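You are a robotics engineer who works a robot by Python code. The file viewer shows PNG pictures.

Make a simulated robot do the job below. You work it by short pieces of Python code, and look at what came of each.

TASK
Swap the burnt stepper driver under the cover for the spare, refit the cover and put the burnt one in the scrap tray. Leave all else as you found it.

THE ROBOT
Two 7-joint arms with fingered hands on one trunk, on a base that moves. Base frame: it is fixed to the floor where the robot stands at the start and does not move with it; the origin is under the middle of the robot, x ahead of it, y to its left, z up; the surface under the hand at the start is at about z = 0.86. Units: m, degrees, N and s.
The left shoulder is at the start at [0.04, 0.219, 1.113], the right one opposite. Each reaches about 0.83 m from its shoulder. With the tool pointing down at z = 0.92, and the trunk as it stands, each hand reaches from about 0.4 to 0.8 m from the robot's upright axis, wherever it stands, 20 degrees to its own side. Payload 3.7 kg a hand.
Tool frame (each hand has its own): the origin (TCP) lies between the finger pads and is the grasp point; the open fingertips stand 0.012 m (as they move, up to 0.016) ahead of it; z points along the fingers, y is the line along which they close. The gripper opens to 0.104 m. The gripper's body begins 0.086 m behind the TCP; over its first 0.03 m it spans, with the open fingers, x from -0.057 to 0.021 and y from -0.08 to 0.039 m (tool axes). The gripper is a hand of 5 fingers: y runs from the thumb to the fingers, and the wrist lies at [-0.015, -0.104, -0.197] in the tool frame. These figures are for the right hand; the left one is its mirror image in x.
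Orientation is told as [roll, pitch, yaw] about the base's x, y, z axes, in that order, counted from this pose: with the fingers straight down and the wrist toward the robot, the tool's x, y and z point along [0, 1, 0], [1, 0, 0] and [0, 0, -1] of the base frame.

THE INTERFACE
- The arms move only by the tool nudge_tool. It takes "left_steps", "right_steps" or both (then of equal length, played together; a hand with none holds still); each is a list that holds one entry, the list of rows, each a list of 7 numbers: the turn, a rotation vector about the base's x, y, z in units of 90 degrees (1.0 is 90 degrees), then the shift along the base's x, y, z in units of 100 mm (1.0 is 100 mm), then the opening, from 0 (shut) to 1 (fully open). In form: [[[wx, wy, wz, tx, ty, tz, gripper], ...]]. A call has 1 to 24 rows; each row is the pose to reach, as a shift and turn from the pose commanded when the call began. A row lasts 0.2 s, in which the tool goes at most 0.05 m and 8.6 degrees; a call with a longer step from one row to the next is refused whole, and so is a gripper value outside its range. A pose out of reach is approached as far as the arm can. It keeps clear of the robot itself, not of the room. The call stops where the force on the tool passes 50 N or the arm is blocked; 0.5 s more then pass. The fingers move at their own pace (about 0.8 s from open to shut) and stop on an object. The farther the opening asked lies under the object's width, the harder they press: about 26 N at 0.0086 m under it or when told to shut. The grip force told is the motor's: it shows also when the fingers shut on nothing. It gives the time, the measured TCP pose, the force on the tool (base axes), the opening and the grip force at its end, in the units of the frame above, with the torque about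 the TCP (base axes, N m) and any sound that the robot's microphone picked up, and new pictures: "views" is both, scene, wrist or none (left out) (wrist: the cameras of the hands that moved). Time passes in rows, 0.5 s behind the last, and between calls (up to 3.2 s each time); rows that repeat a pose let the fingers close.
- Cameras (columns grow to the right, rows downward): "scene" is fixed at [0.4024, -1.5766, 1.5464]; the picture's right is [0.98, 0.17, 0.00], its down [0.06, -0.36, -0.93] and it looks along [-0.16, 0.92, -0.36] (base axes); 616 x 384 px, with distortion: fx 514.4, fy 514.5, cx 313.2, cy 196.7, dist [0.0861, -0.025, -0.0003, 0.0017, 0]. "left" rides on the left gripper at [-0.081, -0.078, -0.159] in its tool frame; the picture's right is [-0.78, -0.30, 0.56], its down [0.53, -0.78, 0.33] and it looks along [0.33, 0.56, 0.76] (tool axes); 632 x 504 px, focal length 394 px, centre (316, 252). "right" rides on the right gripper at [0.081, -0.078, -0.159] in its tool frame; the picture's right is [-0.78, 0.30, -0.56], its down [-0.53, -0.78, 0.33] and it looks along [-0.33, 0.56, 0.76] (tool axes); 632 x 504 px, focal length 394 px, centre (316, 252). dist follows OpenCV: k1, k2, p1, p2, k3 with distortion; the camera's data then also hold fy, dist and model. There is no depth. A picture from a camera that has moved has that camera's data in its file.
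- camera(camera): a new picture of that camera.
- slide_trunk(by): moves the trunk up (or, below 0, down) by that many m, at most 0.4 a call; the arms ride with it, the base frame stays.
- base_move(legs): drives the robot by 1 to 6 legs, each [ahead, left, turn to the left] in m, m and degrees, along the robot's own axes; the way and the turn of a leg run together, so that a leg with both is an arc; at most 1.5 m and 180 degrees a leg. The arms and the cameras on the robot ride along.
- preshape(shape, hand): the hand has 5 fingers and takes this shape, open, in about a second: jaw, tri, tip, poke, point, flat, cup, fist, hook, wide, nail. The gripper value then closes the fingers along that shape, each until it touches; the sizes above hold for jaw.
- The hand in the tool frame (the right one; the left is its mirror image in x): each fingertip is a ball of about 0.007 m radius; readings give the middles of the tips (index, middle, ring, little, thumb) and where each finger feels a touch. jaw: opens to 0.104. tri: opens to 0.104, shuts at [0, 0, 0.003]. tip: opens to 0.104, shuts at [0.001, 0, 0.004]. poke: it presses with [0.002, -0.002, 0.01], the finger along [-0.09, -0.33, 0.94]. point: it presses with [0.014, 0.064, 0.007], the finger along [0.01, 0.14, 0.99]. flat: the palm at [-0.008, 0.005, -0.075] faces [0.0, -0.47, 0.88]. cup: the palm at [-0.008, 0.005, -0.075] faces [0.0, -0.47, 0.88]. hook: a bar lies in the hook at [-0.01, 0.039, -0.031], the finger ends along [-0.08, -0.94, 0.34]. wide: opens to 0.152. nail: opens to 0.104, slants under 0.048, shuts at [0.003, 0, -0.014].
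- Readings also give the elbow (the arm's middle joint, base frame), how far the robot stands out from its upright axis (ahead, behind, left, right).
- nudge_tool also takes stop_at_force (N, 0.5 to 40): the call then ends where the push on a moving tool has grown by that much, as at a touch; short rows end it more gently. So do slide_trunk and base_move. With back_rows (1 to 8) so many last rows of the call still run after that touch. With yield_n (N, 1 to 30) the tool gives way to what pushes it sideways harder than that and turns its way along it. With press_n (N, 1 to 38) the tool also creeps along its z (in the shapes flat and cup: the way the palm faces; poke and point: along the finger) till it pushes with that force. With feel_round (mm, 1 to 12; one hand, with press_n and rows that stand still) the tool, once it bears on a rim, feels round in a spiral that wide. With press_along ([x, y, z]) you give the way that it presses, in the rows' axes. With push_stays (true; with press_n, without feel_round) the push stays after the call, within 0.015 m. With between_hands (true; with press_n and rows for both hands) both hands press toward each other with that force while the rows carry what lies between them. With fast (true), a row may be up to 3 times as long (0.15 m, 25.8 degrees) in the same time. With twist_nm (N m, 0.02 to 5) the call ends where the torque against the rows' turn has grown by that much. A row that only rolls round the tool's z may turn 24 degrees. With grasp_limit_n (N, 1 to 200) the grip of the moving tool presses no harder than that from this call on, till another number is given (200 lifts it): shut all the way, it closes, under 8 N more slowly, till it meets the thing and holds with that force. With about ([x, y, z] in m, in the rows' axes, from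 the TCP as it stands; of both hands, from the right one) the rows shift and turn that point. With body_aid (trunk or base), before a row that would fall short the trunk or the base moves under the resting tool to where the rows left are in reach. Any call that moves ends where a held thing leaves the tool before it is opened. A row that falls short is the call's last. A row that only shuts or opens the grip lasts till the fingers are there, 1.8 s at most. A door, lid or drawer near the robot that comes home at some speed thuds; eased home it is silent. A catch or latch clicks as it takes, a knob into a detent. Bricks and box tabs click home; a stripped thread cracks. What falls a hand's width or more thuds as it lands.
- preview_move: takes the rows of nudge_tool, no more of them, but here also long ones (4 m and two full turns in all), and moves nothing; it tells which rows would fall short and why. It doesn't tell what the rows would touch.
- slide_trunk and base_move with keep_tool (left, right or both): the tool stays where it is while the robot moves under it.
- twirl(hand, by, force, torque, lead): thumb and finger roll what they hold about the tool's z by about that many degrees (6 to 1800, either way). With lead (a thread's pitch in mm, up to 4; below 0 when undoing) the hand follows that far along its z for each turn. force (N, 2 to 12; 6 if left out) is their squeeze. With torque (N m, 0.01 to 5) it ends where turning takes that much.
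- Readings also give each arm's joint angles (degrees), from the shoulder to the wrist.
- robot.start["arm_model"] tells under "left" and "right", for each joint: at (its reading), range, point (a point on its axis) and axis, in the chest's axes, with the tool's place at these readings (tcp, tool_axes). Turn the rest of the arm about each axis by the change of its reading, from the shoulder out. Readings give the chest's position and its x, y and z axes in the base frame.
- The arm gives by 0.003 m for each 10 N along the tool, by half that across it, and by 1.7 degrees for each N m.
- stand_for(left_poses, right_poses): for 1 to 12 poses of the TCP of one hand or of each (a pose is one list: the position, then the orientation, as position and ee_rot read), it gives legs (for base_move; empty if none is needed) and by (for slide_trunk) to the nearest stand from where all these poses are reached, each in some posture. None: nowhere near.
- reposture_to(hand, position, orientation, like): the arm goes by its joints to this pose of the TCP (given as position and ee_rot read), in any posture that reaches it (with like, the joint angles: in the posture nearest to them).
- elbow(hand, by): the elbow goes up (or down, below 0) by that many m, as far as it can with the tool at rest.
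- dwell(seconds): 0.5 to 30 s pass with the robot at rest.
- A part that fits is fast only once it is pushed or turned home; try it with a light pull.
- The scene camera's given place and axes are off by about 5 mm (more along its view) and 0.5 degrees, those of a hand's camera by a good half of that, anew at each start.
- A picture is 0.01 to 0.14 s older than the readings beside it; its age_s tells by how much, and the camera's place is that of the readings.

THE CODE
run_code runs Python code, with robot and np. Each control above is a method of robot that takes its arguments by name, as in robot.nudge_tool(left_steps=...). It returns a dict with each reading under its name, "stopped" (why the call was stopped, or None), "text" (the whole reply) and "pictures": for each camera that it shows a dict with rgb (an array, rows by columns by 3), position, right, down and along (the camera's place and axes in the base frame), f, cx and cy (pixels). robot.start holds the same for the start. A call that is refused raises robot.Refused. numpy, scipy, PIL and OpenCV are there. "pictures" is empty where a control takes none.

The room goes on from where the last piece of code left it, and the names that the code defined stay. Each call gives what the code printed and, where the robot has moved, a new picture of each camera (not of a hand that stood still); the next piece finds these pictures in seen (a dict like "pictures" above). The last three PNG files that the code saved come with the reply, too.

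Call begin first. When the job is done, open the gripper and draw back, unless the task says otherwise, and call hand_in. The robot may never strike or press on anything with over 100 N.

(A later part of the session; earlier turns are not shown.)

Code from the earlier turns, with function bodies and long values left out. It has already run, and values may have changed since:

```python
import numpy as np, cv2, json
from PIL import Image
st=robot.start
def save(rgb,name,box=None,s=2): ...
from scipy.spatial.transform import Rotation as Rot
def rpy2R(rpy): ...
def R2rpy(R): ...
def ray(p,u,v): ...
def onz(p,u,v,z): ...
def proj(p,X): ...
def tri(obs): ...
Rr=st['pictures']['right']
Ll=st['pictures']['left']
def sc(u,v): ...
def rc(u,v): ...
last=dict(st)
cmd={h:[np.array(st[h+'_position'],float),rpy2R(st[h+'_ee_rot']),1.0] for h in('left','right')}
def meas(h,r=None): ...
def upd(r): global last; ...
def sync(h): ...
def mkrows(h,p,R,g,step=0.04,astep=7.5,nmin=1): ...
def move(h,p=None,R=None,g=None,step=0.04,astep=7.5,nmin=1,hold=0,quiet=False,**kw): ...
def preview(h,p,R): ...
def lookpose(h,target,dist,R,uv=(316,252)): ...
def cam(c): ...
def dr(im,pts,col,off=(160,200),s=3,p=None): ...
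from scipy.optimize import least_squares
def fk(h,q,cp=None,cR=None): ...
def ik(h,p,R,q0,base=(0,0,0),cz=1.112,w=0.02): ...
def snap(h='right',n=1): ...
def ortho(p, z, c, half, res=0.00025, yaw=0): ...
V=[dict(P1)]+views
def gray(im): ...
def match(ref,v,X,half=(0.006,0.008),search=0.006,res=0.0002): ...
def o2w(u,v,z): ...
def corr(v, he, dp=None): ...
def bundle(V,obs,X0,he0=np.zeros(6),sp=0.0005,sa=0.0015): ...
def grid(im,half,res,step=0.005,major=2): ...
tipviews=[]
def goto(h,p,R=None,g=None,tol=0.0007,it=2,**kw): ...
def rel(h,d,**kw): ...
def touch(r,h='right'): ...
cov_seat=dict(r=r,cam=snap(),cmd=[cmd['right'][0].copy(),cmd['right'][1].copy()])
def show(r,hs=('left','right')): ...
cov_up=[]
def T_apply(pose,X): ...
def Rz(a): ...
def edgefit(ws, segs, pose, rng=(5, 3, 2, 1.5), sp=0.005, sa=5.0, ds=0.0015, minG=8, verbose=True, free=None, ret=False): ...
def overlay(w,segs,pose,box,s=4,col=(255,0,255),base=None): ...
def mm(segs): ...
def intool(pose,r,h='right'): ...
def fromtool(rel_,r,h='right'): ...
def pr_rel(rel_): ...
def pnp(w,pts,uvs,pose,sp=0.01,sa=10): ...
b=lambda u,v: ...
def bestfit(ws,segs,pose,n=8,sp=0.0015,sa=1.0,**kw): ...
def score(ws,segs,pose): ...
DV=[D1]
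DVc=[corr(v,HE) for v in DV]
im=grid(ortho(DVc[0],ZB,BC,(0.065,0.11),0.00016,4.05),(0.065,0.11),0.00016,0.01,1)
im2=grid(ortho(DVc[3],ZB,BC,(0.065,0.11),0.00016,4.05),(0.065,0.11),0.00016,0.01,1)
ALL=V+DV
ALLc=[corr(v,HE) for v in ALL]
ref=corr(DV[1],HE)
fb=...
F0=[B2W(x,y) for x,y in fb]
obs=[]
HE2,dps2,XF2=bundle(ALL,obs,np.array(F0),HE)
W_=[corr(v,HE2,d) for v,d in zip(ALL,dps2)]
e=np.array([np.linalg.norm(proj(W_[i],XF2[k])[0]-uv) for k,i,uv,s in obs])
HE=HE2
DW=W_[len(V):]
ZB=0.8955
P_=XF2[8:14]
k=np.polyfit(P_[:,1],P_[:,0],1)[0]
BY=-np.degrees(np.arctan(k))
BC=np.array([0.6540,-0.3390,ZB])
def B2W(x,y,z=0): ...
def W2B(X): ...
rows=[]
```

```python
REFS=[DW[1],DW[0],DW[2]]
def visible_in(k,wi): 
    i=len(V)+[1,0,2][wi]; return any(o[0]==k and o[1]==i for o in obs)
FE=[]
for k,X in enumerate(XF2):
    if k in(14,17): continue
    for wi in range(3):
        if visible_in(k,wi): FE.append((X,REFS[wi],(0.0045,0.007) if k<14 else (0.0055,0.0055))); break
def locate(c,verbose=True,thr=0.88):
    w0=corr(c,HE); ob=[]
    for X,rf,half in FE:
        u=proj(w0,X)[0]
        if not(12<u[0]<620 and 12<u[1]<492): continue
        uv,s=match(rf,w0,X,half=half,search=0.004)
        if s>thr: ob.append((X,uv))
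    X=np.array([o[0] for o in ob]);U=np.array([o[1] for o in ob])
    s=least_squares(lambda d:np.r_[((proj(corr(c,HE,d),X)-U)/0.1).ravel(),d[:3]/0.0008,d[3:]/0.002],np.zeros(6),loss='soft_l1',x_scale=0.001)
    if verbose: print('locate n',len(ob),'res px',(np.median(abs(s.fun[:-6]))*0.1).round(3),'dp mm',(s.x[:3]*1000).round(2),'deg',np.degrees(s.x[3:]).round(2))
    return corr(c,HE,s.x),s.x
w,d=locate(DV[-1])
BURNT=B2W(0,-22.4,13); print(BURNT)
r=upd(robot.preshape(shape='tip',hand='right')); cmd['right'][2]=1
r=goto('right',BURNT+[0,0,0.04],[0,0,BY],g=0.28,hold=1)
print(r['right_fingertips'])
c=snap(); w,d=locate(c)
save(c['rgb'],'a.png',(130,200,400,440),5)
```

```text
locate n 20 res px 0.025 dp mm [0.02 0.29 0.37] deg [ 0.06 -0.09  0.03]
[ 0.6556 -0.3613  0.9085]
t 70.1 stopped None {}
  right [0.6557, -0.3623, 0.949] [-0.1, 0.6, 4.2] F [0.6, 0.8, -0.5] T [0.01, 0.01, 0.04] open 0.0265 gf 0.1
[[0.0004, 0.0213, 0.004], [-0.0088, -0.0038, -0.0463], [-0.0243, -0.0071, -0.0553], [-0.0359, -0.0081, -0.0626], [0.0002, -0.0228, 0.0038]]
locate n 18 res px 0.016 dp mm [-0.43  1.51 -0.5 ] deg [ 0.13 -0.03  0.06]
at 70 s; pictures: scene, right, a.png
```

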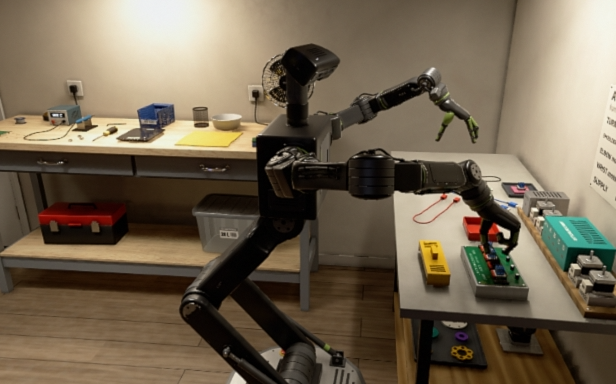

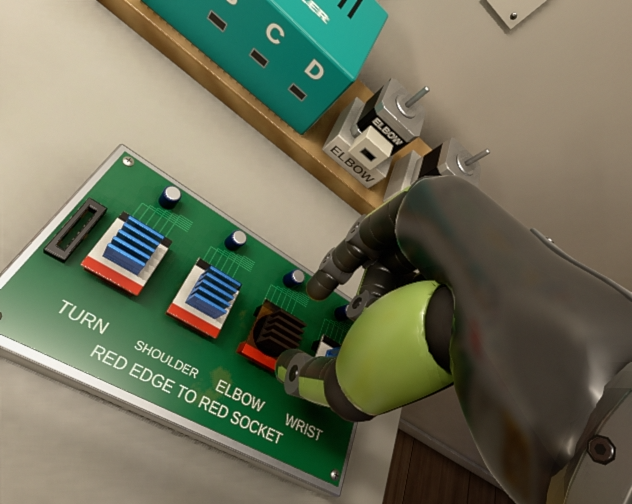

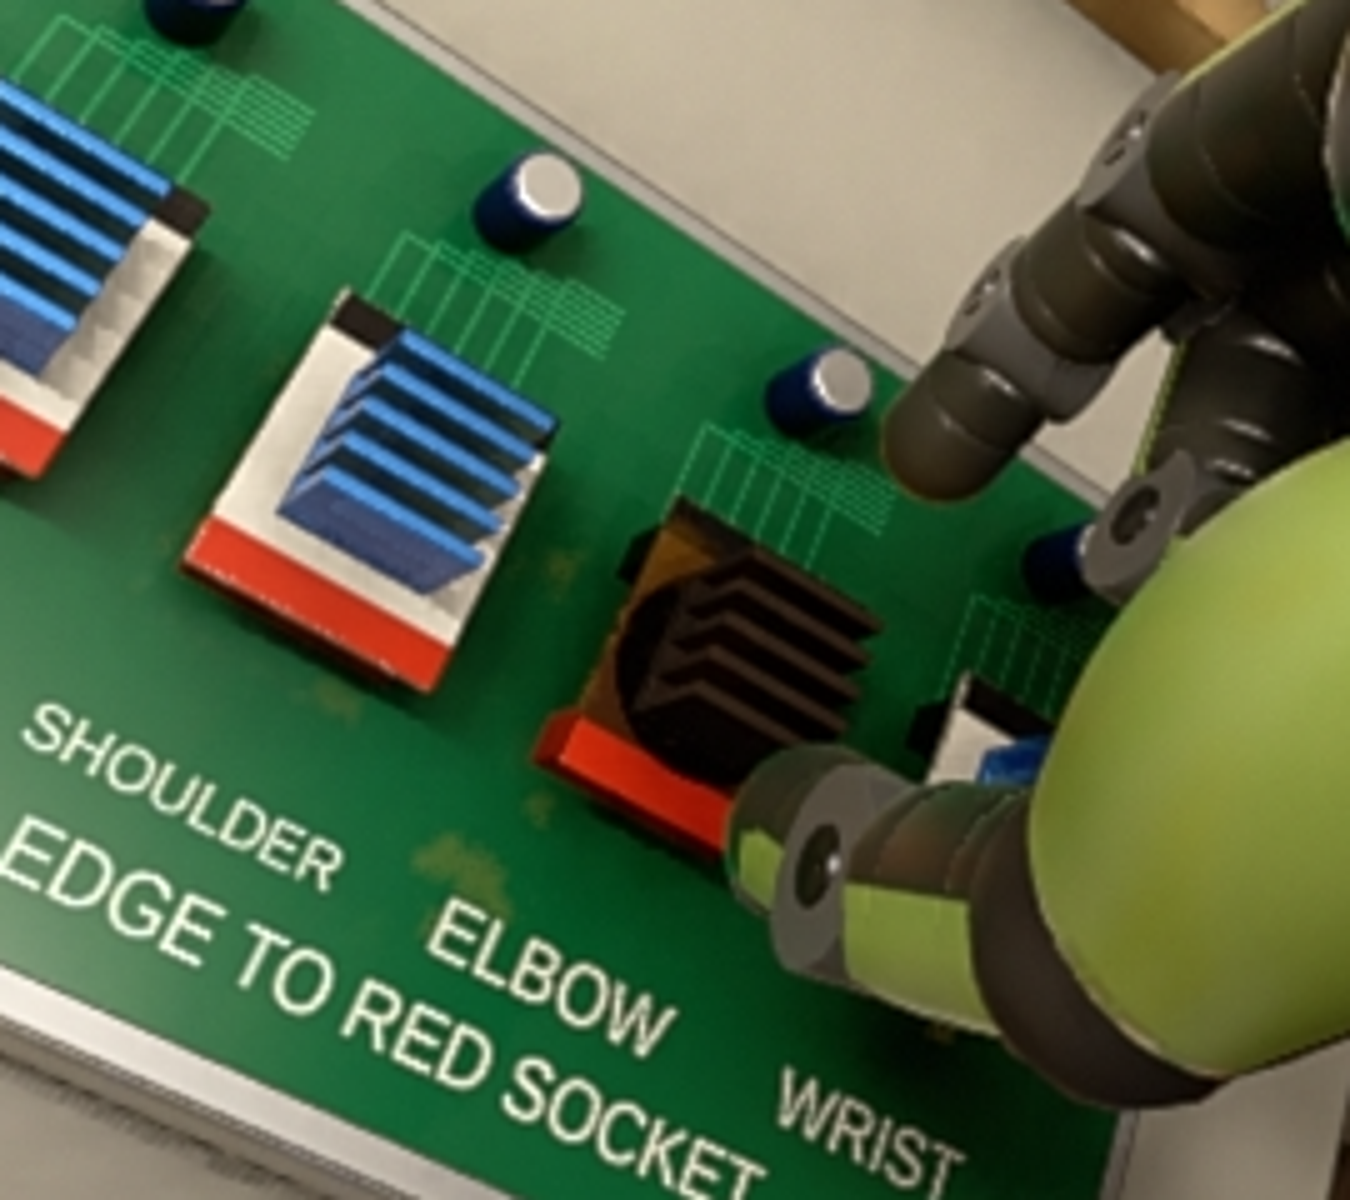

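```python
samples=[(c_,p_,R_) for c_,p_,R_,_ in tipviews]+[(c_,*meas('right',r_)) for r_,c_ in cov_up]+[(cov_seat['cam'],*meas('right',cov_seat['r'])),(Rr,*meas('right',st)),(c,*meas('right'))]
ts=np.array([R_.T@(c_['position']-p_) for c_,p_,R_ in samples]); print(ts*1000,ts.mean(0),ts.std(0))
Cs=Rot.from_matrix([R_.T@np.stack([c_['right'],c_['down'],c_['along']],1) for c_,p_,R_ in samples]); CT=Cs.mean().as_matrix(); print(CT,np.degrees((Cs*Cs.mean().inv()).magnitude()))
tT=(ts.mean(0)+np.array([0.081,-0.078,-0.159]))/2
def cam2tool(w):
    C=np.stack([w['right'],w['down'],w['along']],1)
    Cn=C@Rot.from_rotvec(HE[3:]).as_matrix().T; pn=w['position']-Cn@HE[:3]
    R=Cn@CT.T; return pn-R@tT,R
def tool2cam(c,p,R):
    C=R@CT; n=dict(c); n.update(position=p+R@tT,right=C[:,0],down=C[:,1],along=C[:,2]); return corr(n,HE)
def vtcp(verbose=True):
    c=snap(); w,d=locate(c,verbose); p,R=cam2tool(w)
    if verbose: print('  vision TCP',p,R2rpy(R).round(2),'board',W2B(p).round(2))
    return c,w,p,R
c,w,p,R=vtcp()
cmd['right'][0]=p;cmd['right'][1]=R
r=move('right',BURNT+[0,0,0.022],[0,0,BY],step=0.006,hold=1,stop_at_force=3)
c,w,p,R=vtcp()
cmd['right'][0]=p;cmd['right'][1]=R
r=move('right',BURNT+[0,0,0.012],[0,0,BY],step=0.003,hold=1,stop_at_force=2)
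c,w,p,R=vtcp()
save(c['rgb'],'a.png',(180,230,400,430),6)
```

```text
[[  80.9056  -76.8698 -159.5075]
 [  80.8984  -76.7701 -159.5077]
 [  80.8984  -76.7701 -159.5077]
 [  80.8984  -76.7701 -159.5077]
 [  82.2885  -78.1479 -156.8552]
 [  82.127   -77.2552 -157.1502]
 [  83.4578  -79.1616 -158.5626]
 [  81.0348  -77.8793 -158.4099]
 [  82.3748  -77.1    -157.3565]
 [  81.4197  -77.7727 -157.4365]] [ 0.0816 -0.0774 -0.1584] [0.0008 0.0007 0.001 ]
[[-0.7759 -0.5348 -0.3346]
 [ 0.2956 -0.7768  0.5561]
 [-0.5573  0.3325  0.7608]] [0.042  0.0434 0.042  0.042  0.0934 0.1425 0.1248 0.1262 0.0861 0.174 ]
locate n 18 res px 0.015 dp mm [-0.43  1.51 -0.5 ] deg [ 0.13 -0.03  0.06]
  vision TCP [ 0.6555 -0.361   0.9476] [-0.13  0.49  4.29] board [ -0.15 -22.1   52.09]
t 71.2 stopped None {}
  right [0.6553, -0.3611, 0.9312] [-0.2, 0.1, 4.4] F [0.2, 0.3, -0.1] T [-0.01, 0.0, -0.03] open 0.0265 gf 0.0
locate n 17 res px 0.022 dp mm [-0.38  0.92  0.16] deg [0.08 0.01 0.01]
  vision TCP [ 0.6554 -0.3608  0.93  ] [-0.11  0.15  4.31] board [ -0.22 -21.81  34.55]
t 72.4 stopped None {}
  right [0.6557, -0.3618, 0.9209] [0.4, -0.2, 4.3] F [0.3, 0.4, 0.2] T [-0.03, -0.03, 0.03] open 0.0265 gf 0.0
locate n 17 res px 0.024 dp mm [-0.39  0.37 -1.54] deg [ 0.08 -0.02 -0.02]
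  vision TCP [ 0.6555 -0.3615  0.9206] [ 0.4  -0.23  4.31] board [ -0.2  -22.55  25.1 ]
at 72 s; pictures: scene, right, a.png
```

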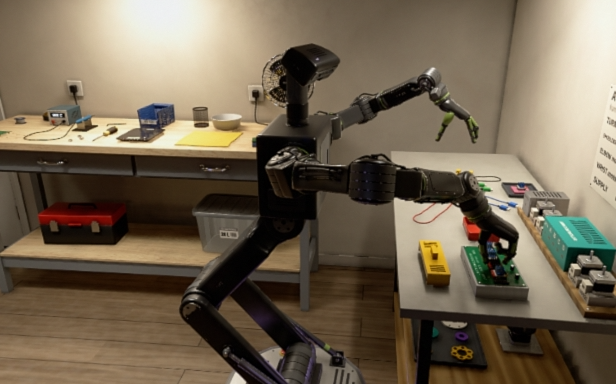

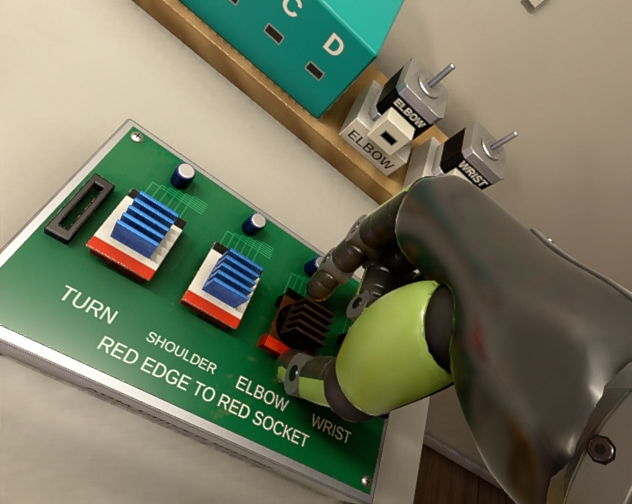

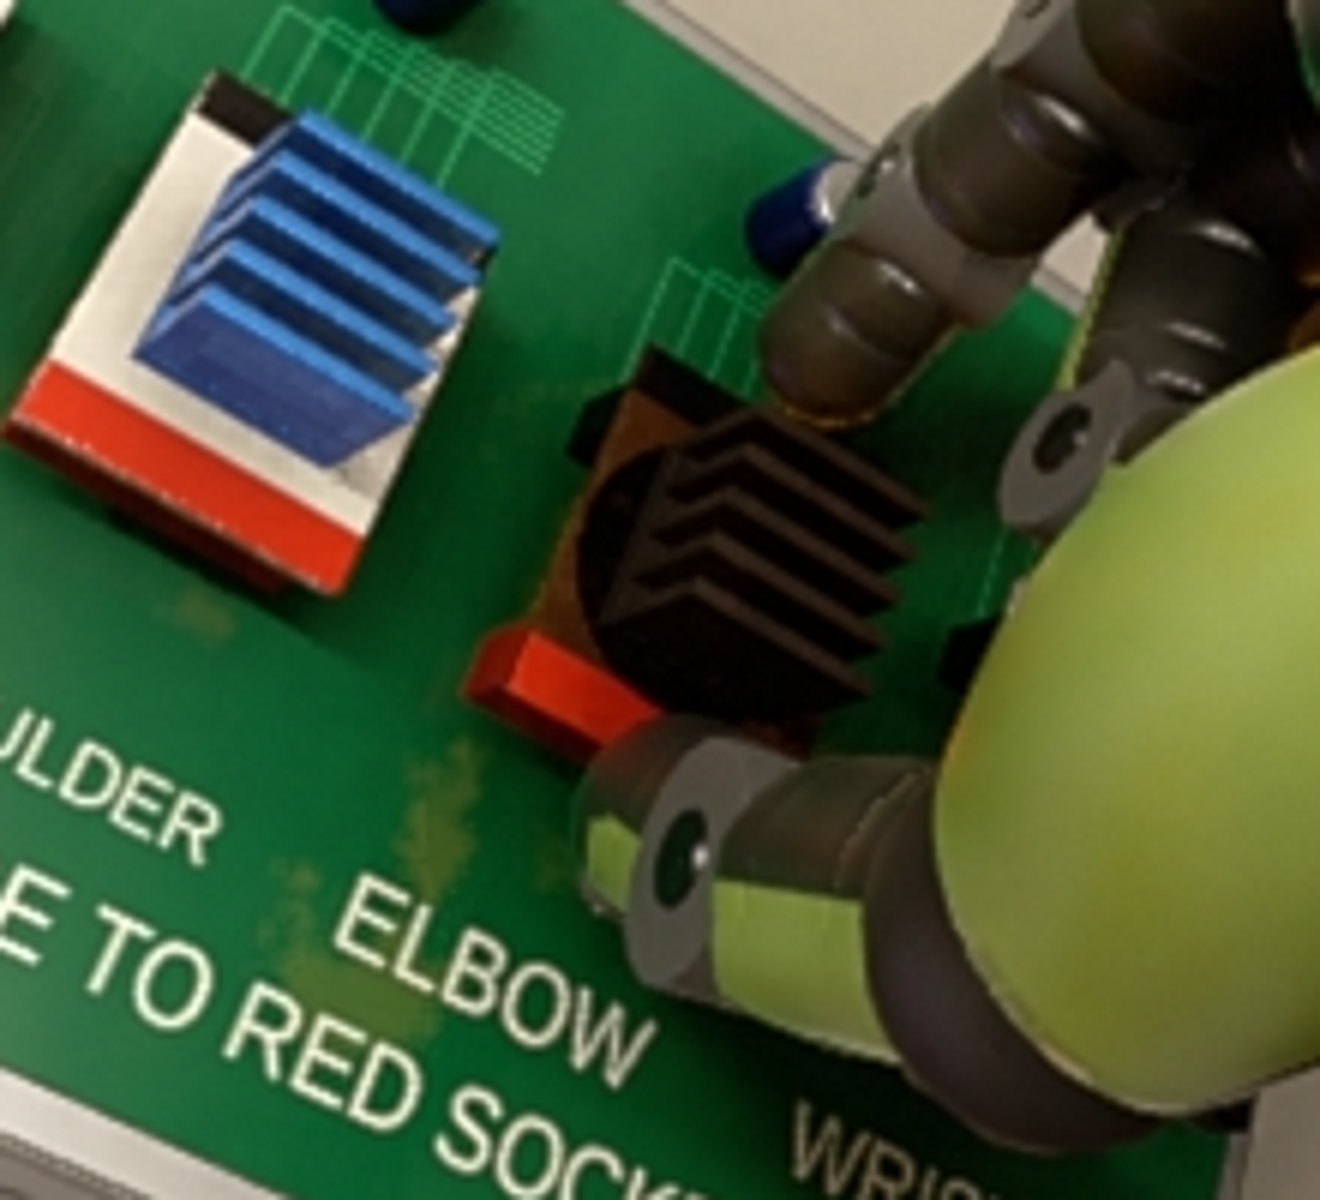

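```python
r=move('right',g=0.205,hold=2); print(r['right_fingertips'],touch(r))
for i in range(5):
    r=rel('right',[0,0,-0.0008],hold=2); print(touch(r))
    if r['right_mean force'][2]>0.8: break
c,w,p,R=vtcp()
save(c['rgb'],'a.png',(180,230,400,430),6)
```

```text
t 73.9 stopped None {}
  right [0.6553, -0.3618, 0.9212] [0.4, -0.2, 4.3] F [-0.74, -0.03, 0.16] T [0.0, 0.0, 0.01] open 0.023 gf 2.7
[[0.0006, 0.0159, 0.0033], [-0.0088, -0.0041, -0.0549], [-0.0254, -0.0059, -0.0628], [-0.036, -0.0065, -0.0686], [0.0003, -0.0156, 0.0025]] {'right_touch': [None, None, None, None, [0.0004, -0.0093, 0.0023]]}
!! stop/err stopped in row 1 (right hand): the held thing left the tool; the commanded pose is now the measured one 0.0011123753785530401 0.45904480233152695
t 74.6 stopped stopped in row 1 (right hand): the held thing left the tool; the commanded pose is now the measured one {}
  right [0.6558, -0.3613, 0.9208] [0.4, -0.2, 4.3] F [0.7, 0.1, -0.9] T [0.01, -0.01, -0.01] open 0.0225 gf 0.1
{}
Traceback (most recent call last):
  File "code28", line 5, in <module>
    if r['right_mean force'][2]>0.8: break
       ~^^^^^^^^^^^^^^^^^^^^
KeyError: 'right_mean force'
at 75 s; pictures: scene, right
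```

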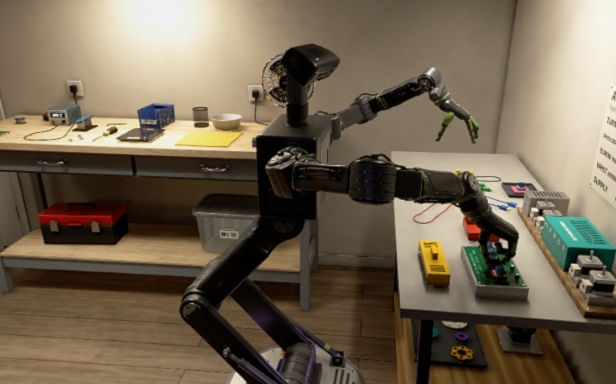

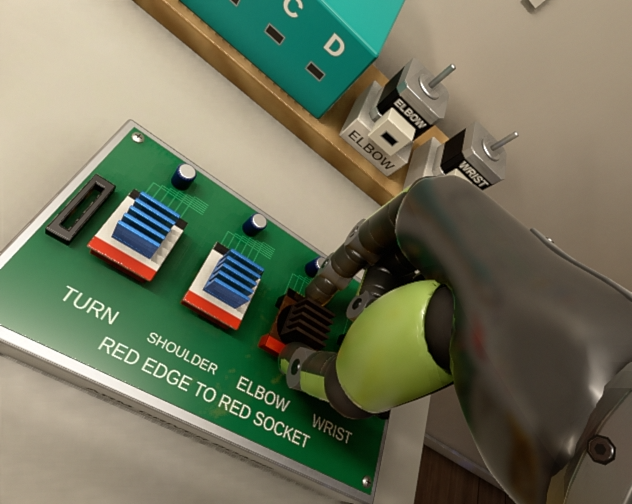

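```python
def F(r,h='right'): return np.array(r.get(h+'_mean force',r[h+'_contact_force']))
c,w,p,R=vtcp(); cmd['right'][0]=p;cmd['right'][1]=R
print(last['right_fingertips'])
for i in range(5):
    r=rel('right',[0,0,-0.0008],hold=2); print(touch(r))
    if F(r)[2]>0.8 or r['stopped']: break
c,w,p,R=vtcp()
save(c['rgb'],'a.png',(180,230,400,430),6)
```

```text
locate n 17 res px 0.026 dp mm [-0.39  0.31 -1.53] deg [ 0.07 -0.04 -0.01]
  vision TCP [ 0.6555 -0.361   0.9205] [ 0.39 -0.26  4.34] board [ -0.11 -22.08  25.04]
[[0.0, 0.0171, 0.0044], [-0.0087, -0.0031, -0.0476], [-0.0256, -0.007, -0.0563], [-0.0369, -0.0081, -0.0622], [0.0004, -0.0184, 0.0033]]
t 75.2 stopped None {}
  right [0.656, -0.3619, 0.9209] [0.4, -0.2, 4.3] F [-0.37, -0.32, -0.13] T [-0.02, -0.01, 0.02] open 0.0225 gf 0.1
{}
t 75.9 stopped None {}
  right [0.6555, -0.3627, 0.9211] [0.4, -0.2, 4.3] F [0.26, 0.1, 0.72] T [0.01, -0.02, 0.0] open 0.0225 gf 0.2
{'right_touch': [[-0.0001, 0.0171, 0.0107], None, None, None, None]}
t 76.8 stopped None {}
  right [0.6557, -0.3627, 0.9206] [0.4, -0.2, 4.3] F [-0.04, 0.3, 1.48] T [0.03, -0.06, -0.01] open 0.0219 gf 0.1
{'right_touch': [[-0.0004, 0.0171, 0.01], None, None, None, [-0.0003, -0.0173, 0.0094]]}
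locate n 17 res px 0.019 dp mm [ 0.43 -0.91 -0.84] deg [-0.04  0.02  0.04]
  vision TCP [ 0.6549 -0.3614  0.9192] [ 0.39 -0.3   4.32] board [ -0.75 -22.45  23.7 ]
at 77 s; pictures: scene, a.png
```

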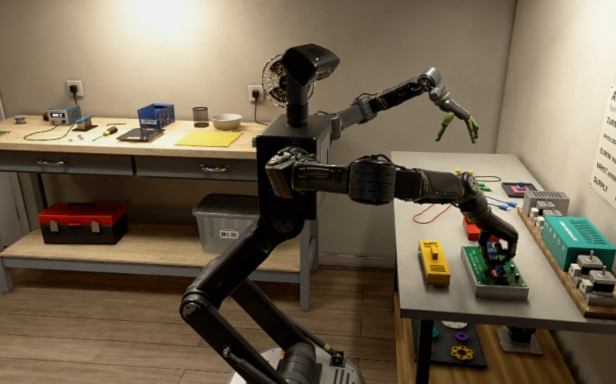

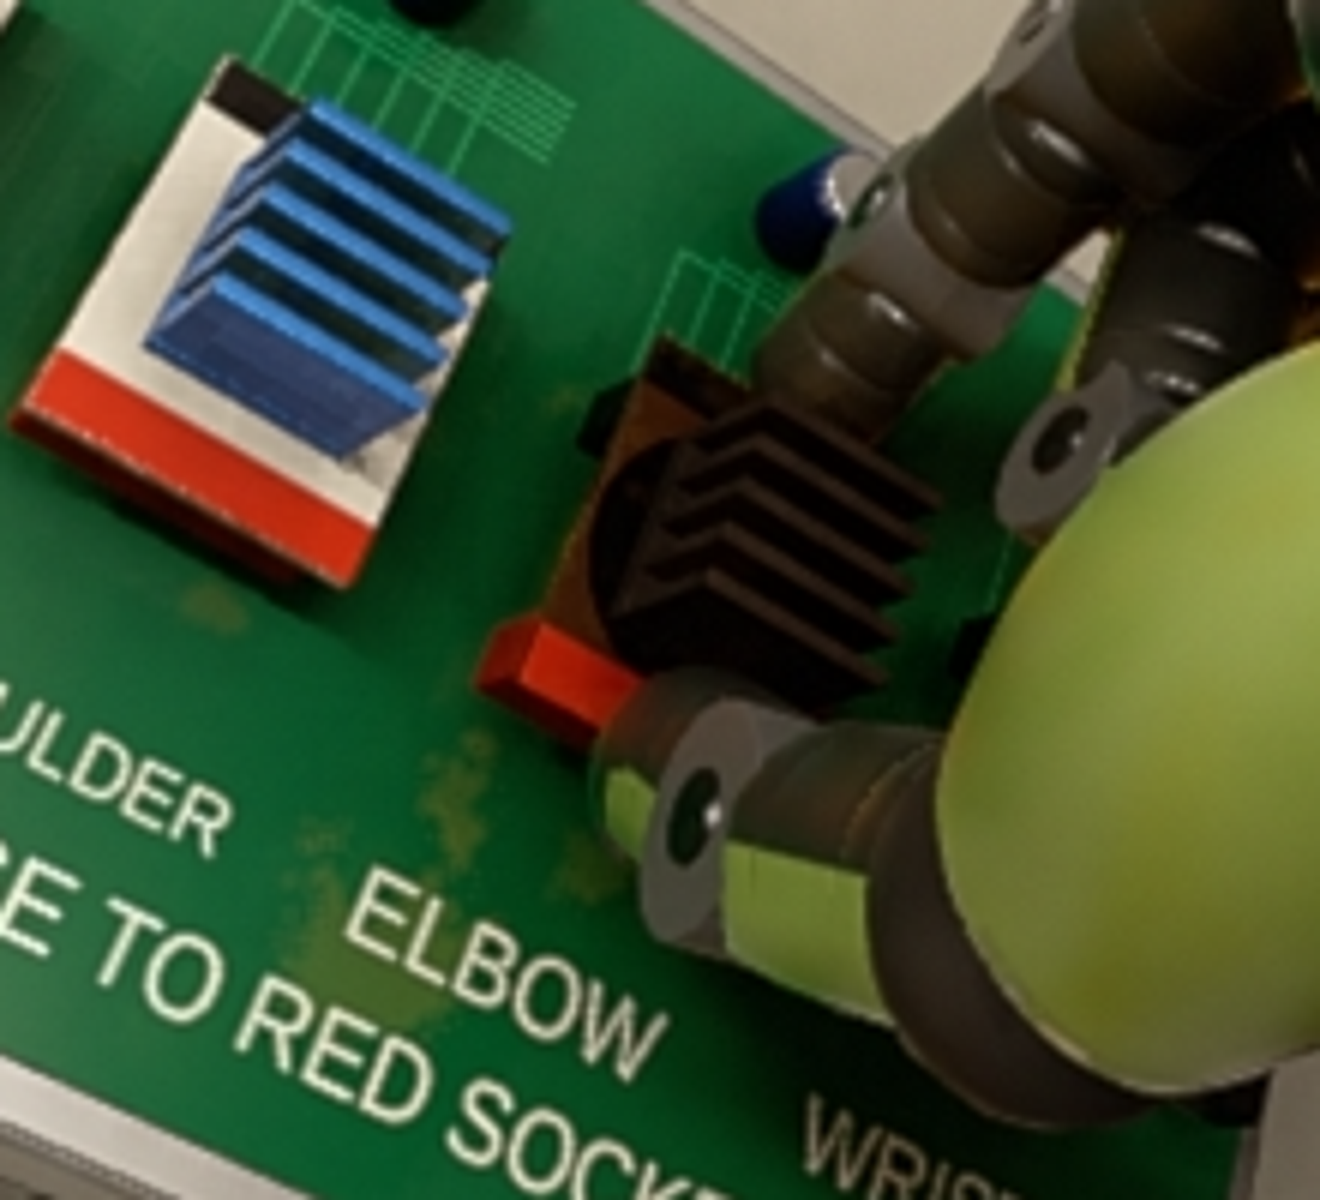

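```python
r=rel('right',[0.0005,0,0.0008],hold=1)
r=move('right',g=0.0,hold=3,grasp_limit_n=20); print(r['right_fingertips'],touch(r))
log=[]
c,w,p,R=vtcp(); log.append((r,c,w,p,R))
for i in range(6):
    r=rel('right',[0,0,0.001],hold=2); print(r['right_fingertips'][0],r['right_fingertips'][4],touch(r))
    c,w,p,R=vtcp(False); print('   board',W2B(p).round(2)); log.append((r,c,w,p,R))
    if r['stopped'] or 'heard' in r: break
def crop(c,box=(240,260,360,390),s=4): return cv2.resize(np.asarray(c['rgb'])[box[1]:box[3],box[0]:box[2]],None,fx=s,fy=s,interpolation=cv2.INTER_CUBIC)
def sheet(ims,n=4,name='a.png'):
    ims=list(ims)
    while len(ims)%n: ims.append(ims[0]*0)
    Image.fromarray(np.vstack([np.hstack(ims[i:i+n]) for i in range(0,len(ims),n)])).save(name)
sheet([crop(l[1]) for l in log])
```

```text
t 77.3 stopped None {}
  right [0.6558, -0.3627, 0.9206] [0.3, -0.2, 4.3] F [-0.1, -0.5, 1.9] T [0.01, -0.02, -0.01] open 0.0214 gf 0.0
t 78.6 stopped None {}
  right [0.6556, -0.3639, 0.921] [0.3, -0.5, 4.1] F [0.21, -0.64, 3.35] T [-0.03, -0.11, -0.09] open 0.0112 gf 19.8
[[0.0024, 0.0145, 0.005], [-0.0078, -0.0041, -0.053], [-0.0246, -0.007, -0.0608], [-0.0361, -0.0064, -0.067], [0.0011, -0.0164, 0.003]] {'right_touch': [[-0.0031, 0.0162, 0.0122], None, None, None, [-0.0034, -0.0157, 0.0095]]}
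locate n 17 res px 0.022 dp mm [ 1.09 -0.49 -1.34] deg [0.05 0.01 0.01]
  vision TCP [ 0.6557 -0.3627  0.9202] [ 0.31 -0.49  4.15] board [ -0.01 -23.72  24.69]
t 79.4 stopped None {}
  right [0.6556, -0.3639, 0.921] [0.3, -0.4, 4.1] F [0.21, -2.44, 1.64] T [-0.01, -0.07, -0.07] open 0.0111 gf 19.1
[0.0024, 0.0145, 0.005] [0.0011, -0.0164, 0.003] {'right_touch': [[-0.0027, 0.0162, 0.0123], None, None, None, [-0.0031, -0.0164, 0.0097]]}
   board [ -0.   -23.65  24.75]
t 80.1 stopped None {}
  right [0.6556, -0.3639, 0.9211] [0.3, -0.4, 4.1] F [0.52, -2.64, -0.47] T [-0.04, -0.11, -0.07] open 0.0111 gf 20.4
[0.0024, 0.0145, 0.005] [0.0011, -0.0164, 0.003] {'right_touch': [[-0.003, 0.0154, 0.0117], None, None, None, [-0.0034, -0.016, 0.0094]]}
   board [ -0.03 -23.66  24.79]
t 80.8 stopped None {}
  right [0.6556, -0.3639, 0.9211] [0.4, -0.4, 4.3] F [0.7, -2.2, -2.65] T [0.02, -0.13, -0.09] open 0.0111 gf 19.6
[0.0024, 0.0145, 0.005] [0.0011, -0.0164, 0.003] {'right_touch': [[-0.0033, 0.0158, 0.0118], None, None, None, [-0.002, -0.0159, 0.0092]]}
   board [ -0.03 -23.7   24.8 ]
t 81.5 stopped None {}
  right [0.6556, -0.3639, 0.9212] [0.4, -0.4, 4.3] F [0.88, -2.26, -5.59] T [-0.02, -0.14, -0.07] open 0.0111 gf 20.1
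[0.0024, 0.0145, 0.005] [0.0011, -0.0164, 0.003] {'right_touch': [[-0.0034, 0.0166, 0.0116], None, None, None, [-0.0033, -0.0162, 0.0103]]}
   board [ -0.03 -23.73  24.85]
t 82.3 stopped None {'heard': 'pop'}
  right [0.6555, -0.3627, 0.9268] [0.4, -0.4, 4.4] F [0.4, -1.5, -0.28] T [-0.05, -0.02, -0.09] open 0.0111 gf 19.5
[0.0024, 0.0145, 0.005] [-0.0006, -0.0158, 0.003] {'right_touch': [[-0.0029, 0.0161, 0.012], None, None, None, [-0.0044, -0.016, 0.0096]]}
   board [  0.14 -22.72  29.63]
at 82 s; pictures: scene, right, a.png
```

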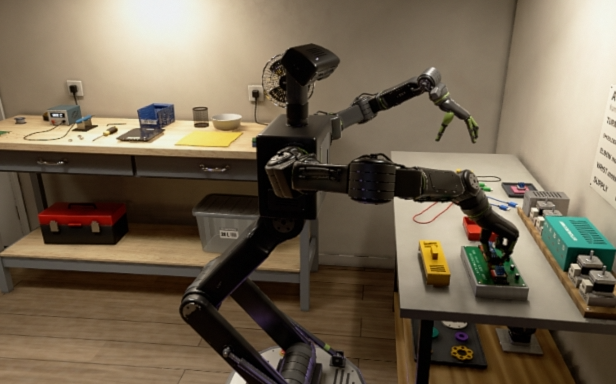

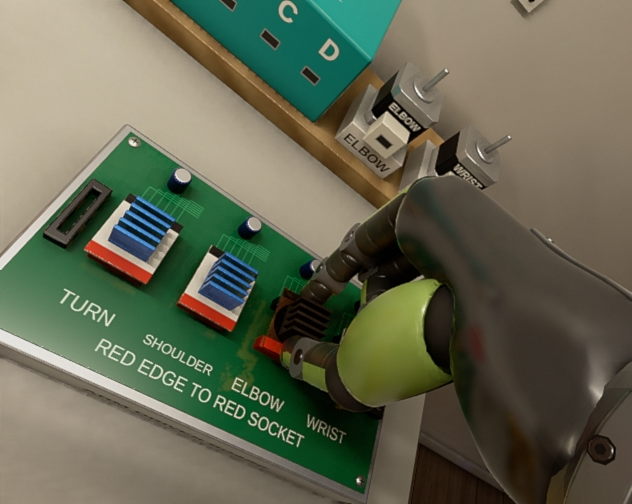

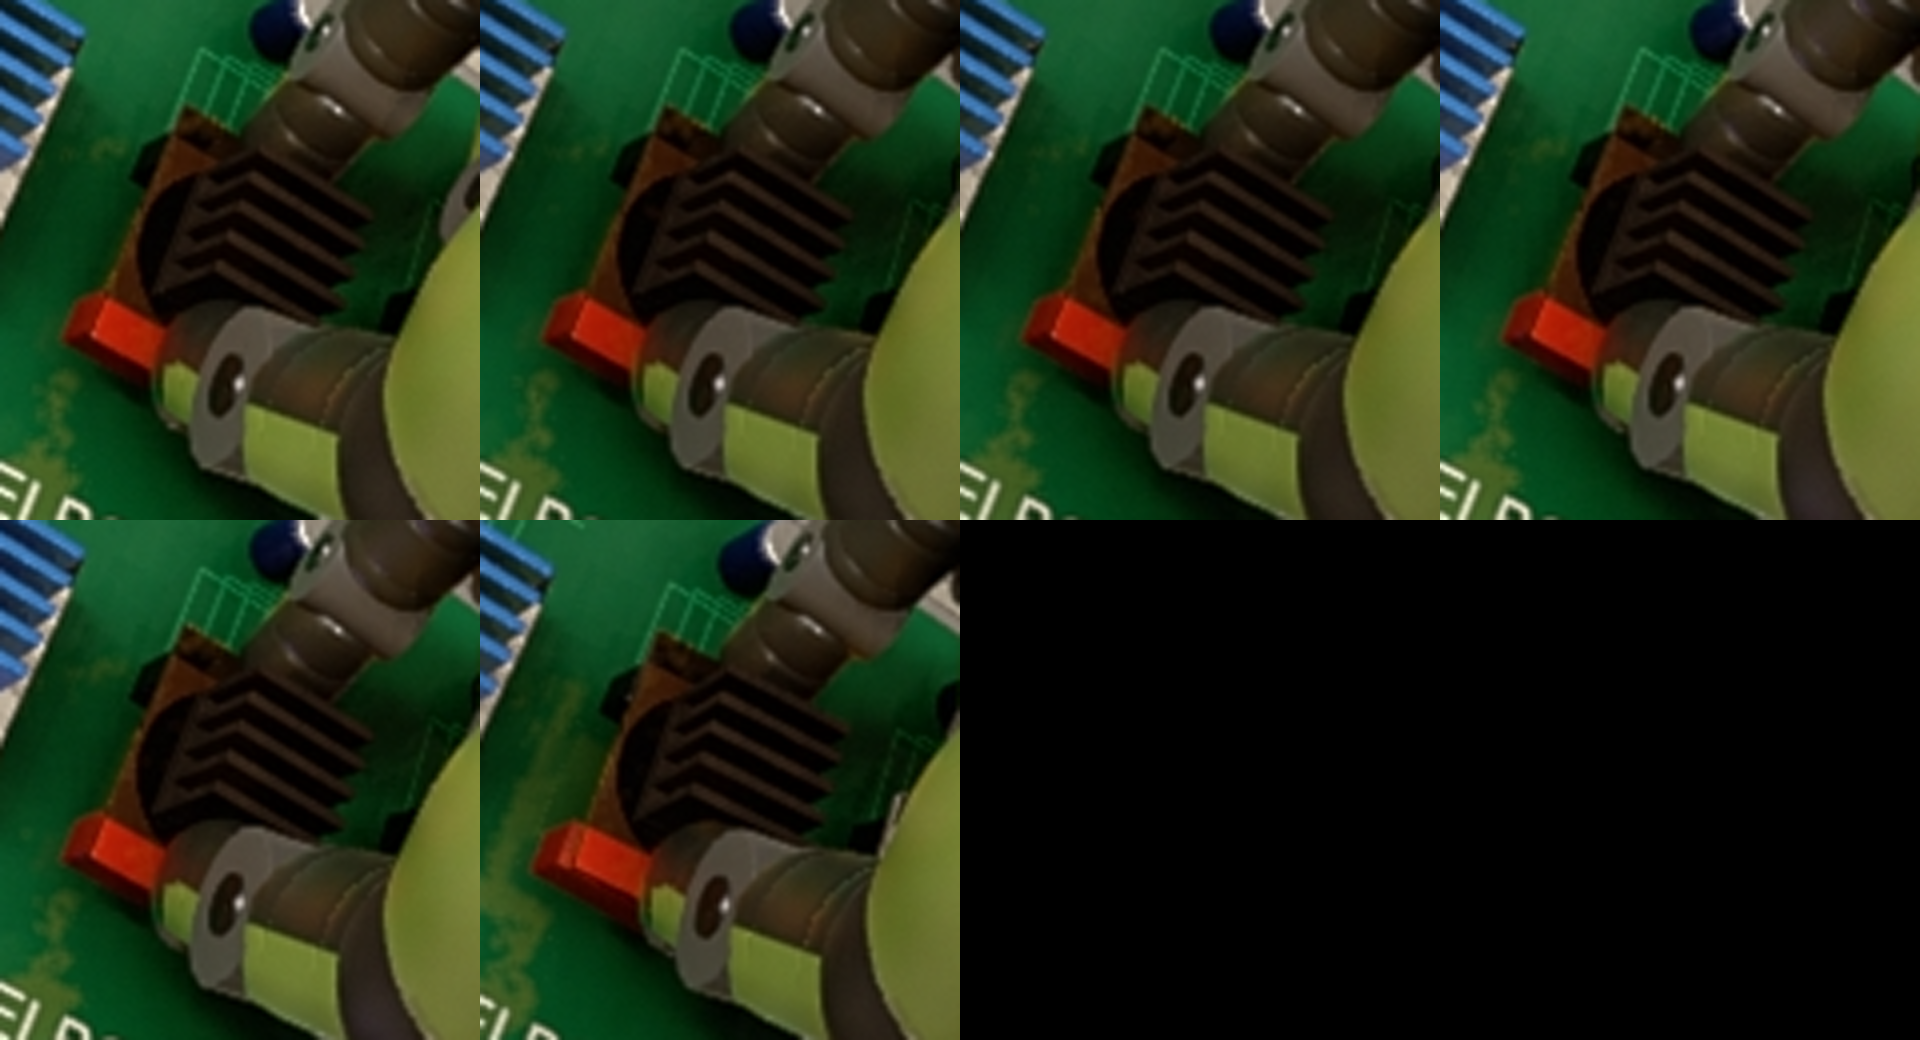

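```python
log2=[]
for dz in(0.002,0.002,0.003,0.005,0.02):
    r=rel('right',[0,0,dz],step=0.004,hold=2); print(r['right_fingertips'][0],r['right_fingertips'][4],touch(r))
    c,w,p,R=vtcp(False); print('   board',W2B(p).round(2)); log2.append((r,c,w,p,R))
    if r['stopped']: break
sheet([crop(l[1],(220,260,360,410)) for l in log2],3)
S=cam('scene'); save(S['rgb'],'b.png',(450,200,550,300),9)
```

```text
t 82.9 stopped None {}
  right [0.6555, -0.3612, 0.9266] [0.4, -0.3, 4.3] F [0.62, -0.79, -0.84] T [-0.06, -0.01, -0.02] open 0.0111 gf 20.5
[0.0024, 0.0145, 0.005] [-0.0006, -0.0158, 0.003] {'right_touch': [[-0.003, 0.0159, 0.0129], None, None, None, [-0.0036, -0.0163, 0.009]]}
   board [  0.3  -22.72  30.39]
t 83.6 stopped None {}
  right [0.6563, -0.3615, 0.9296] [0.5, -0.2, 4.3] F [-0.18, 0.2, -0.26] T [-0.02, 0.03, -0.01] open 0.0111 gf 20.6
[0.0024, 0.0145, 0.005] [-0.0013, -0.0163, 0.0038] {'right_touch': [[-0.0024, 0.0159, 0.0116], None, None, None, [-0.0057, -0.0148, 0.0094]]}
   board [  0.52 -21.88  32.97]
t 84.3 stopped None {}
  right [0.6563, -0.3627, 0.932] [0.5, -0.2, 4.3] F [-0.1, 0.01, -0.07] T [0.0, 0.01, 0.01] open 0.0111 gf 20.2
[0.0024, 0.0145, 0.005] [-0.0013, -0.0163, 0.0038] {'right_touch': [[-0.0029, 0.0161, 0.0126], None, None, None, [-0.0045, -0.0146, 0.009]]}
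   board [  0.8  -22.84  35.75]
t 85.2 stopped None {}
  right [0.6564, -0.3628, 0.9368] [0.3, -0.3, 4.2] F [-0.15, 0.07, -0.23] T [-0.01, 0.01, -0.04] open 0.0111 gf 19.5
[0.0024, 0.0145, 0.005] [-0.0013, -0.0163, 0.0038] {'right_touch': [[-0.0025, 0.0164, 0.0121], None, None, None, [-0.005, -0.0153, 0.0091]]}
   board [  0.98 -22.26  40.36]
t 86.9 stopped None {}
  right [0.6566, -0.3622, 0.9573] [0.5, -0.3, 4.3] F [0.16, -0.09, -0.15] T [0.04, 0.01, 0.0] open 0.0111 gf 20.1
[0.0024, 0.0145, 0.005] [-0.0013, -0.0163, 0.0038] {'right_touch': [[-0.0034, 0.0161, 0.0116], None, None, None, [-0.0047, -0.0147, 0.0094]]}
   board [  0.55 -22.71  60.9 ]
at 87 s; pictures: scene, right, a.png, b.png
```

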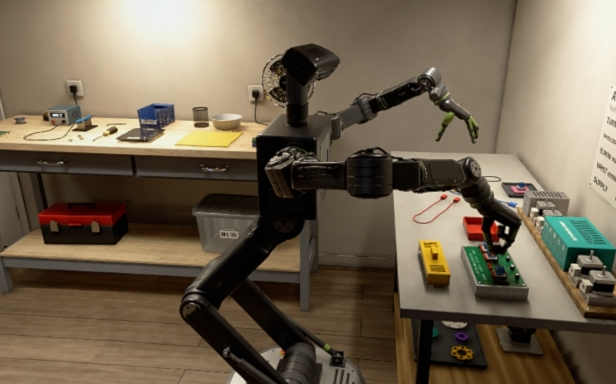

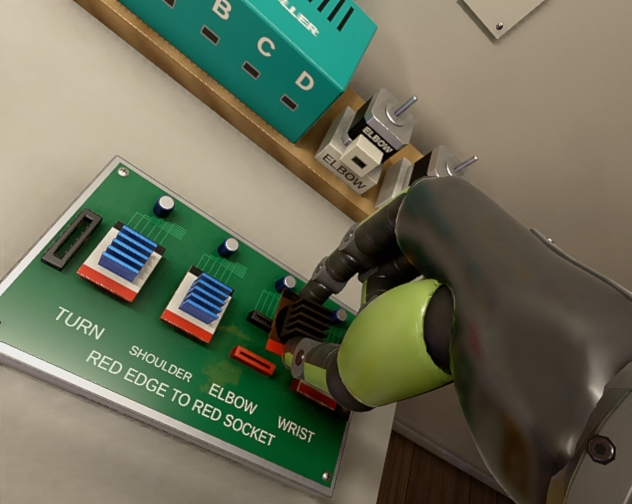

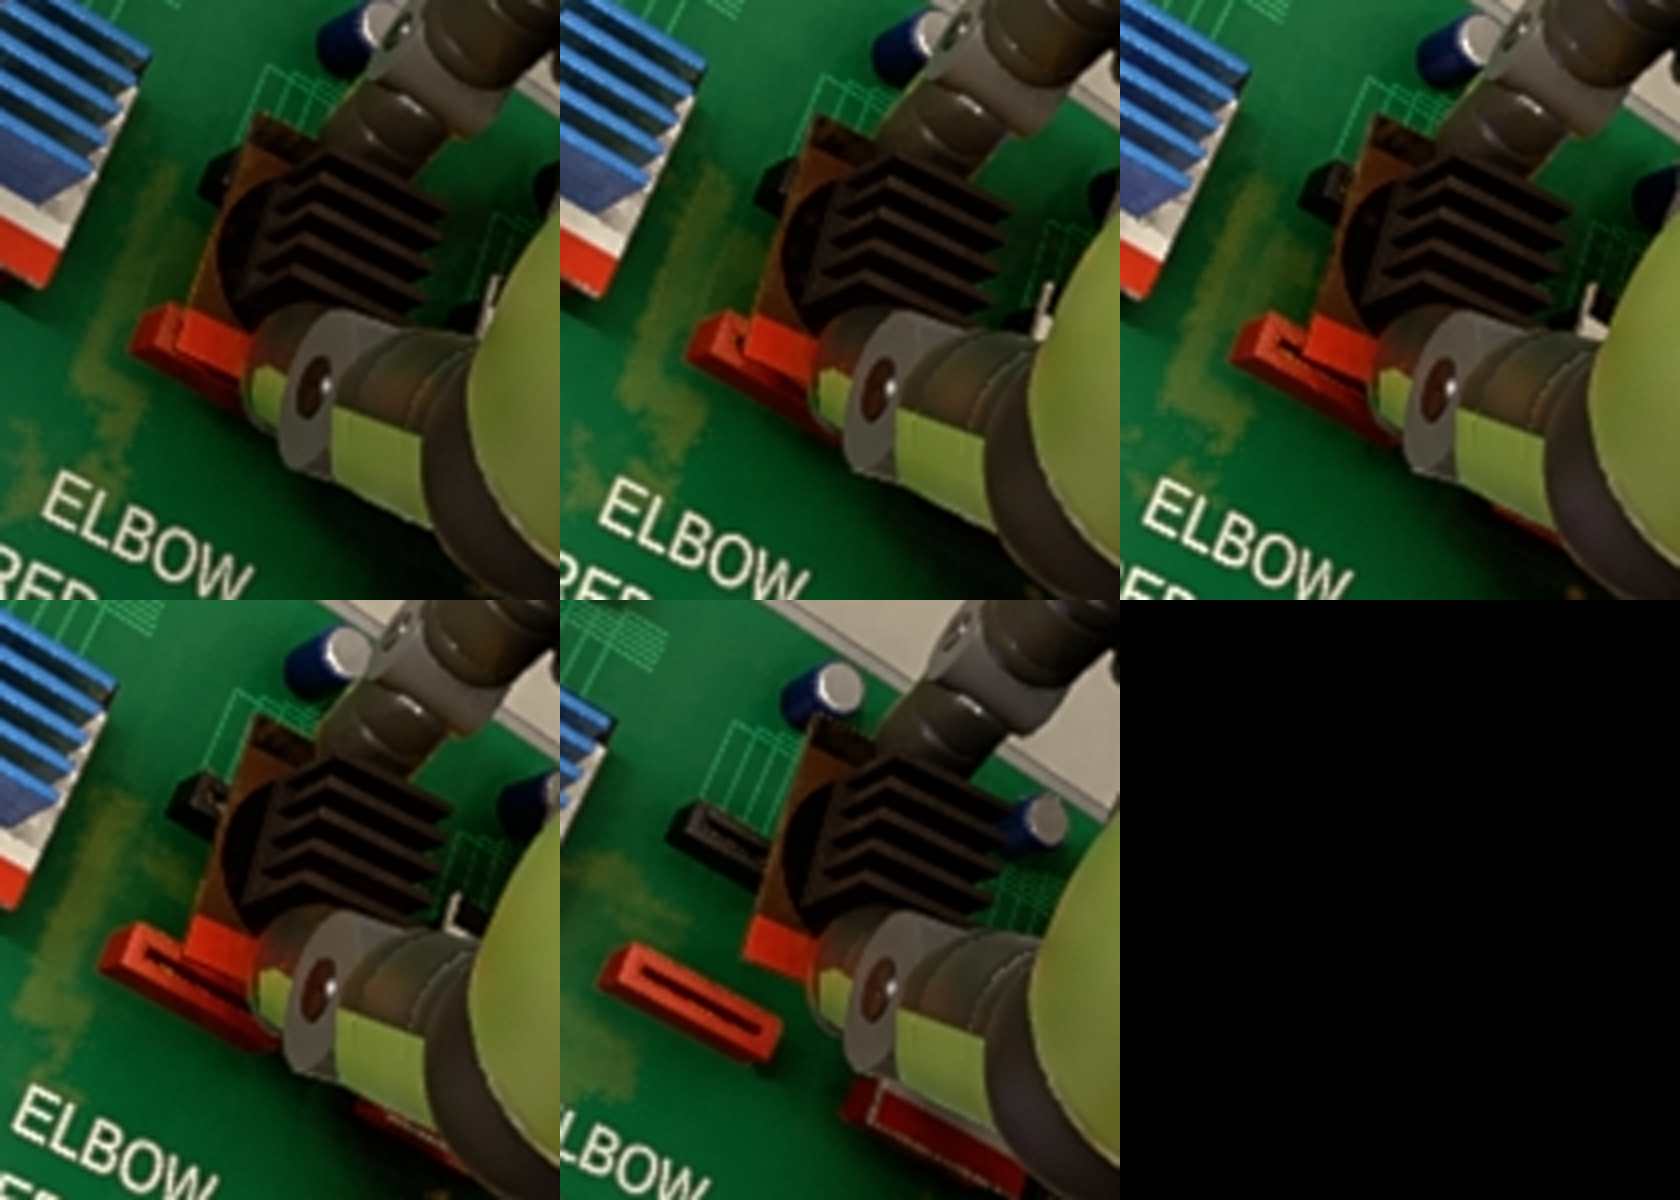

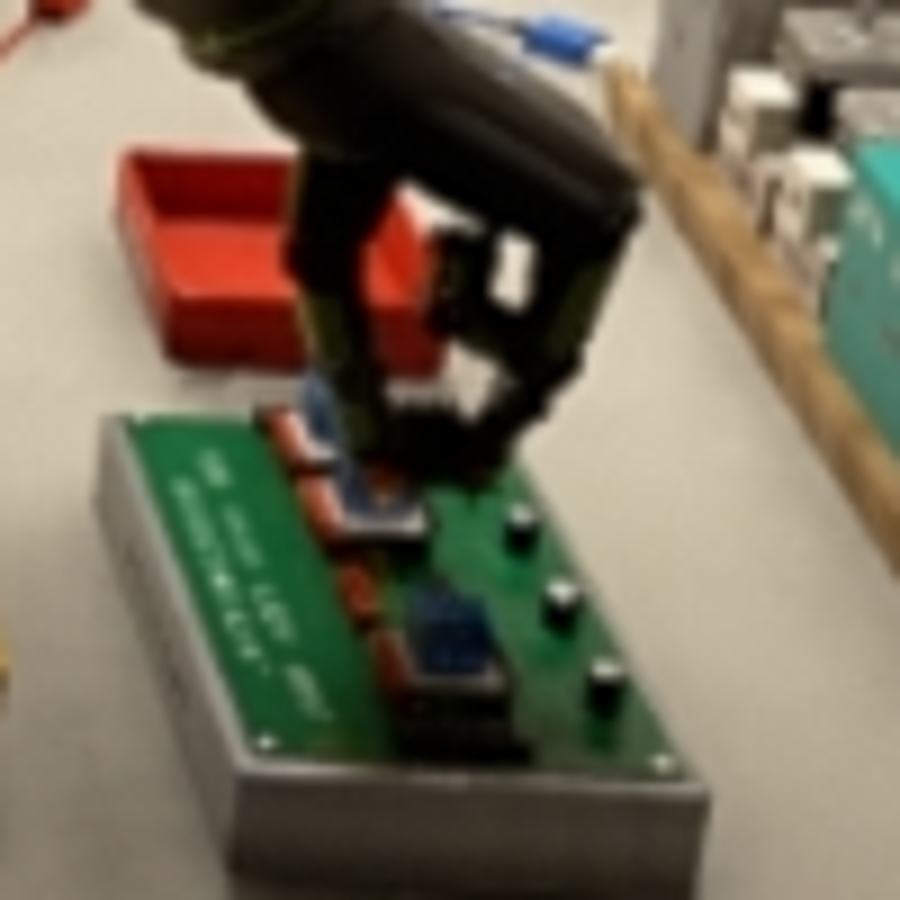

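```python
for uv in [(419,158),(530,74),(604,128),(474,227)]: print(onz(Ll,*uv,0.885))
r=rel('right',[0,0,0.04],step=0.015)
r=move('right',[0.58,-0.20,1.0],step=0.02)
c=snap(); save(c['rgb'],'a.png',None,2)
w=corr(c,HE)
Image.fromarray(grid(ortho(w,0.86,(0.62,-0.14),(0.16,0.16),0.0004),(0.16,0.16),0.0004,0.02,1)).save('b.png')
```

```text
[ 0.7056 -0.0143  0.885 ]
[ 0.7101 -0.1284  0.885 ]
[ 0.6263 -0.1339  0.885 ]
[ 0.6125 -0.0193  0.885 ]
t 87.9 stopped None {}
  right [0.6564, -0.3612, 0.9964] [0.4, -0.3, 4.3] F [1.3, 0.0, 0.1] T [0.0, -0.01, 0.01] open 0.0111 gf 20.1
t 90.3 stopped None {}
  right [0.5798, -0.2015, 1.0021] [0.4, -0.3, 4.3] F [0.8, 0.1, 0.2] T [0.01, 0.01, -0.03] open 0.0111 gf 19.9
at 90 s; pictures: scene, right, a.png, b.png
```

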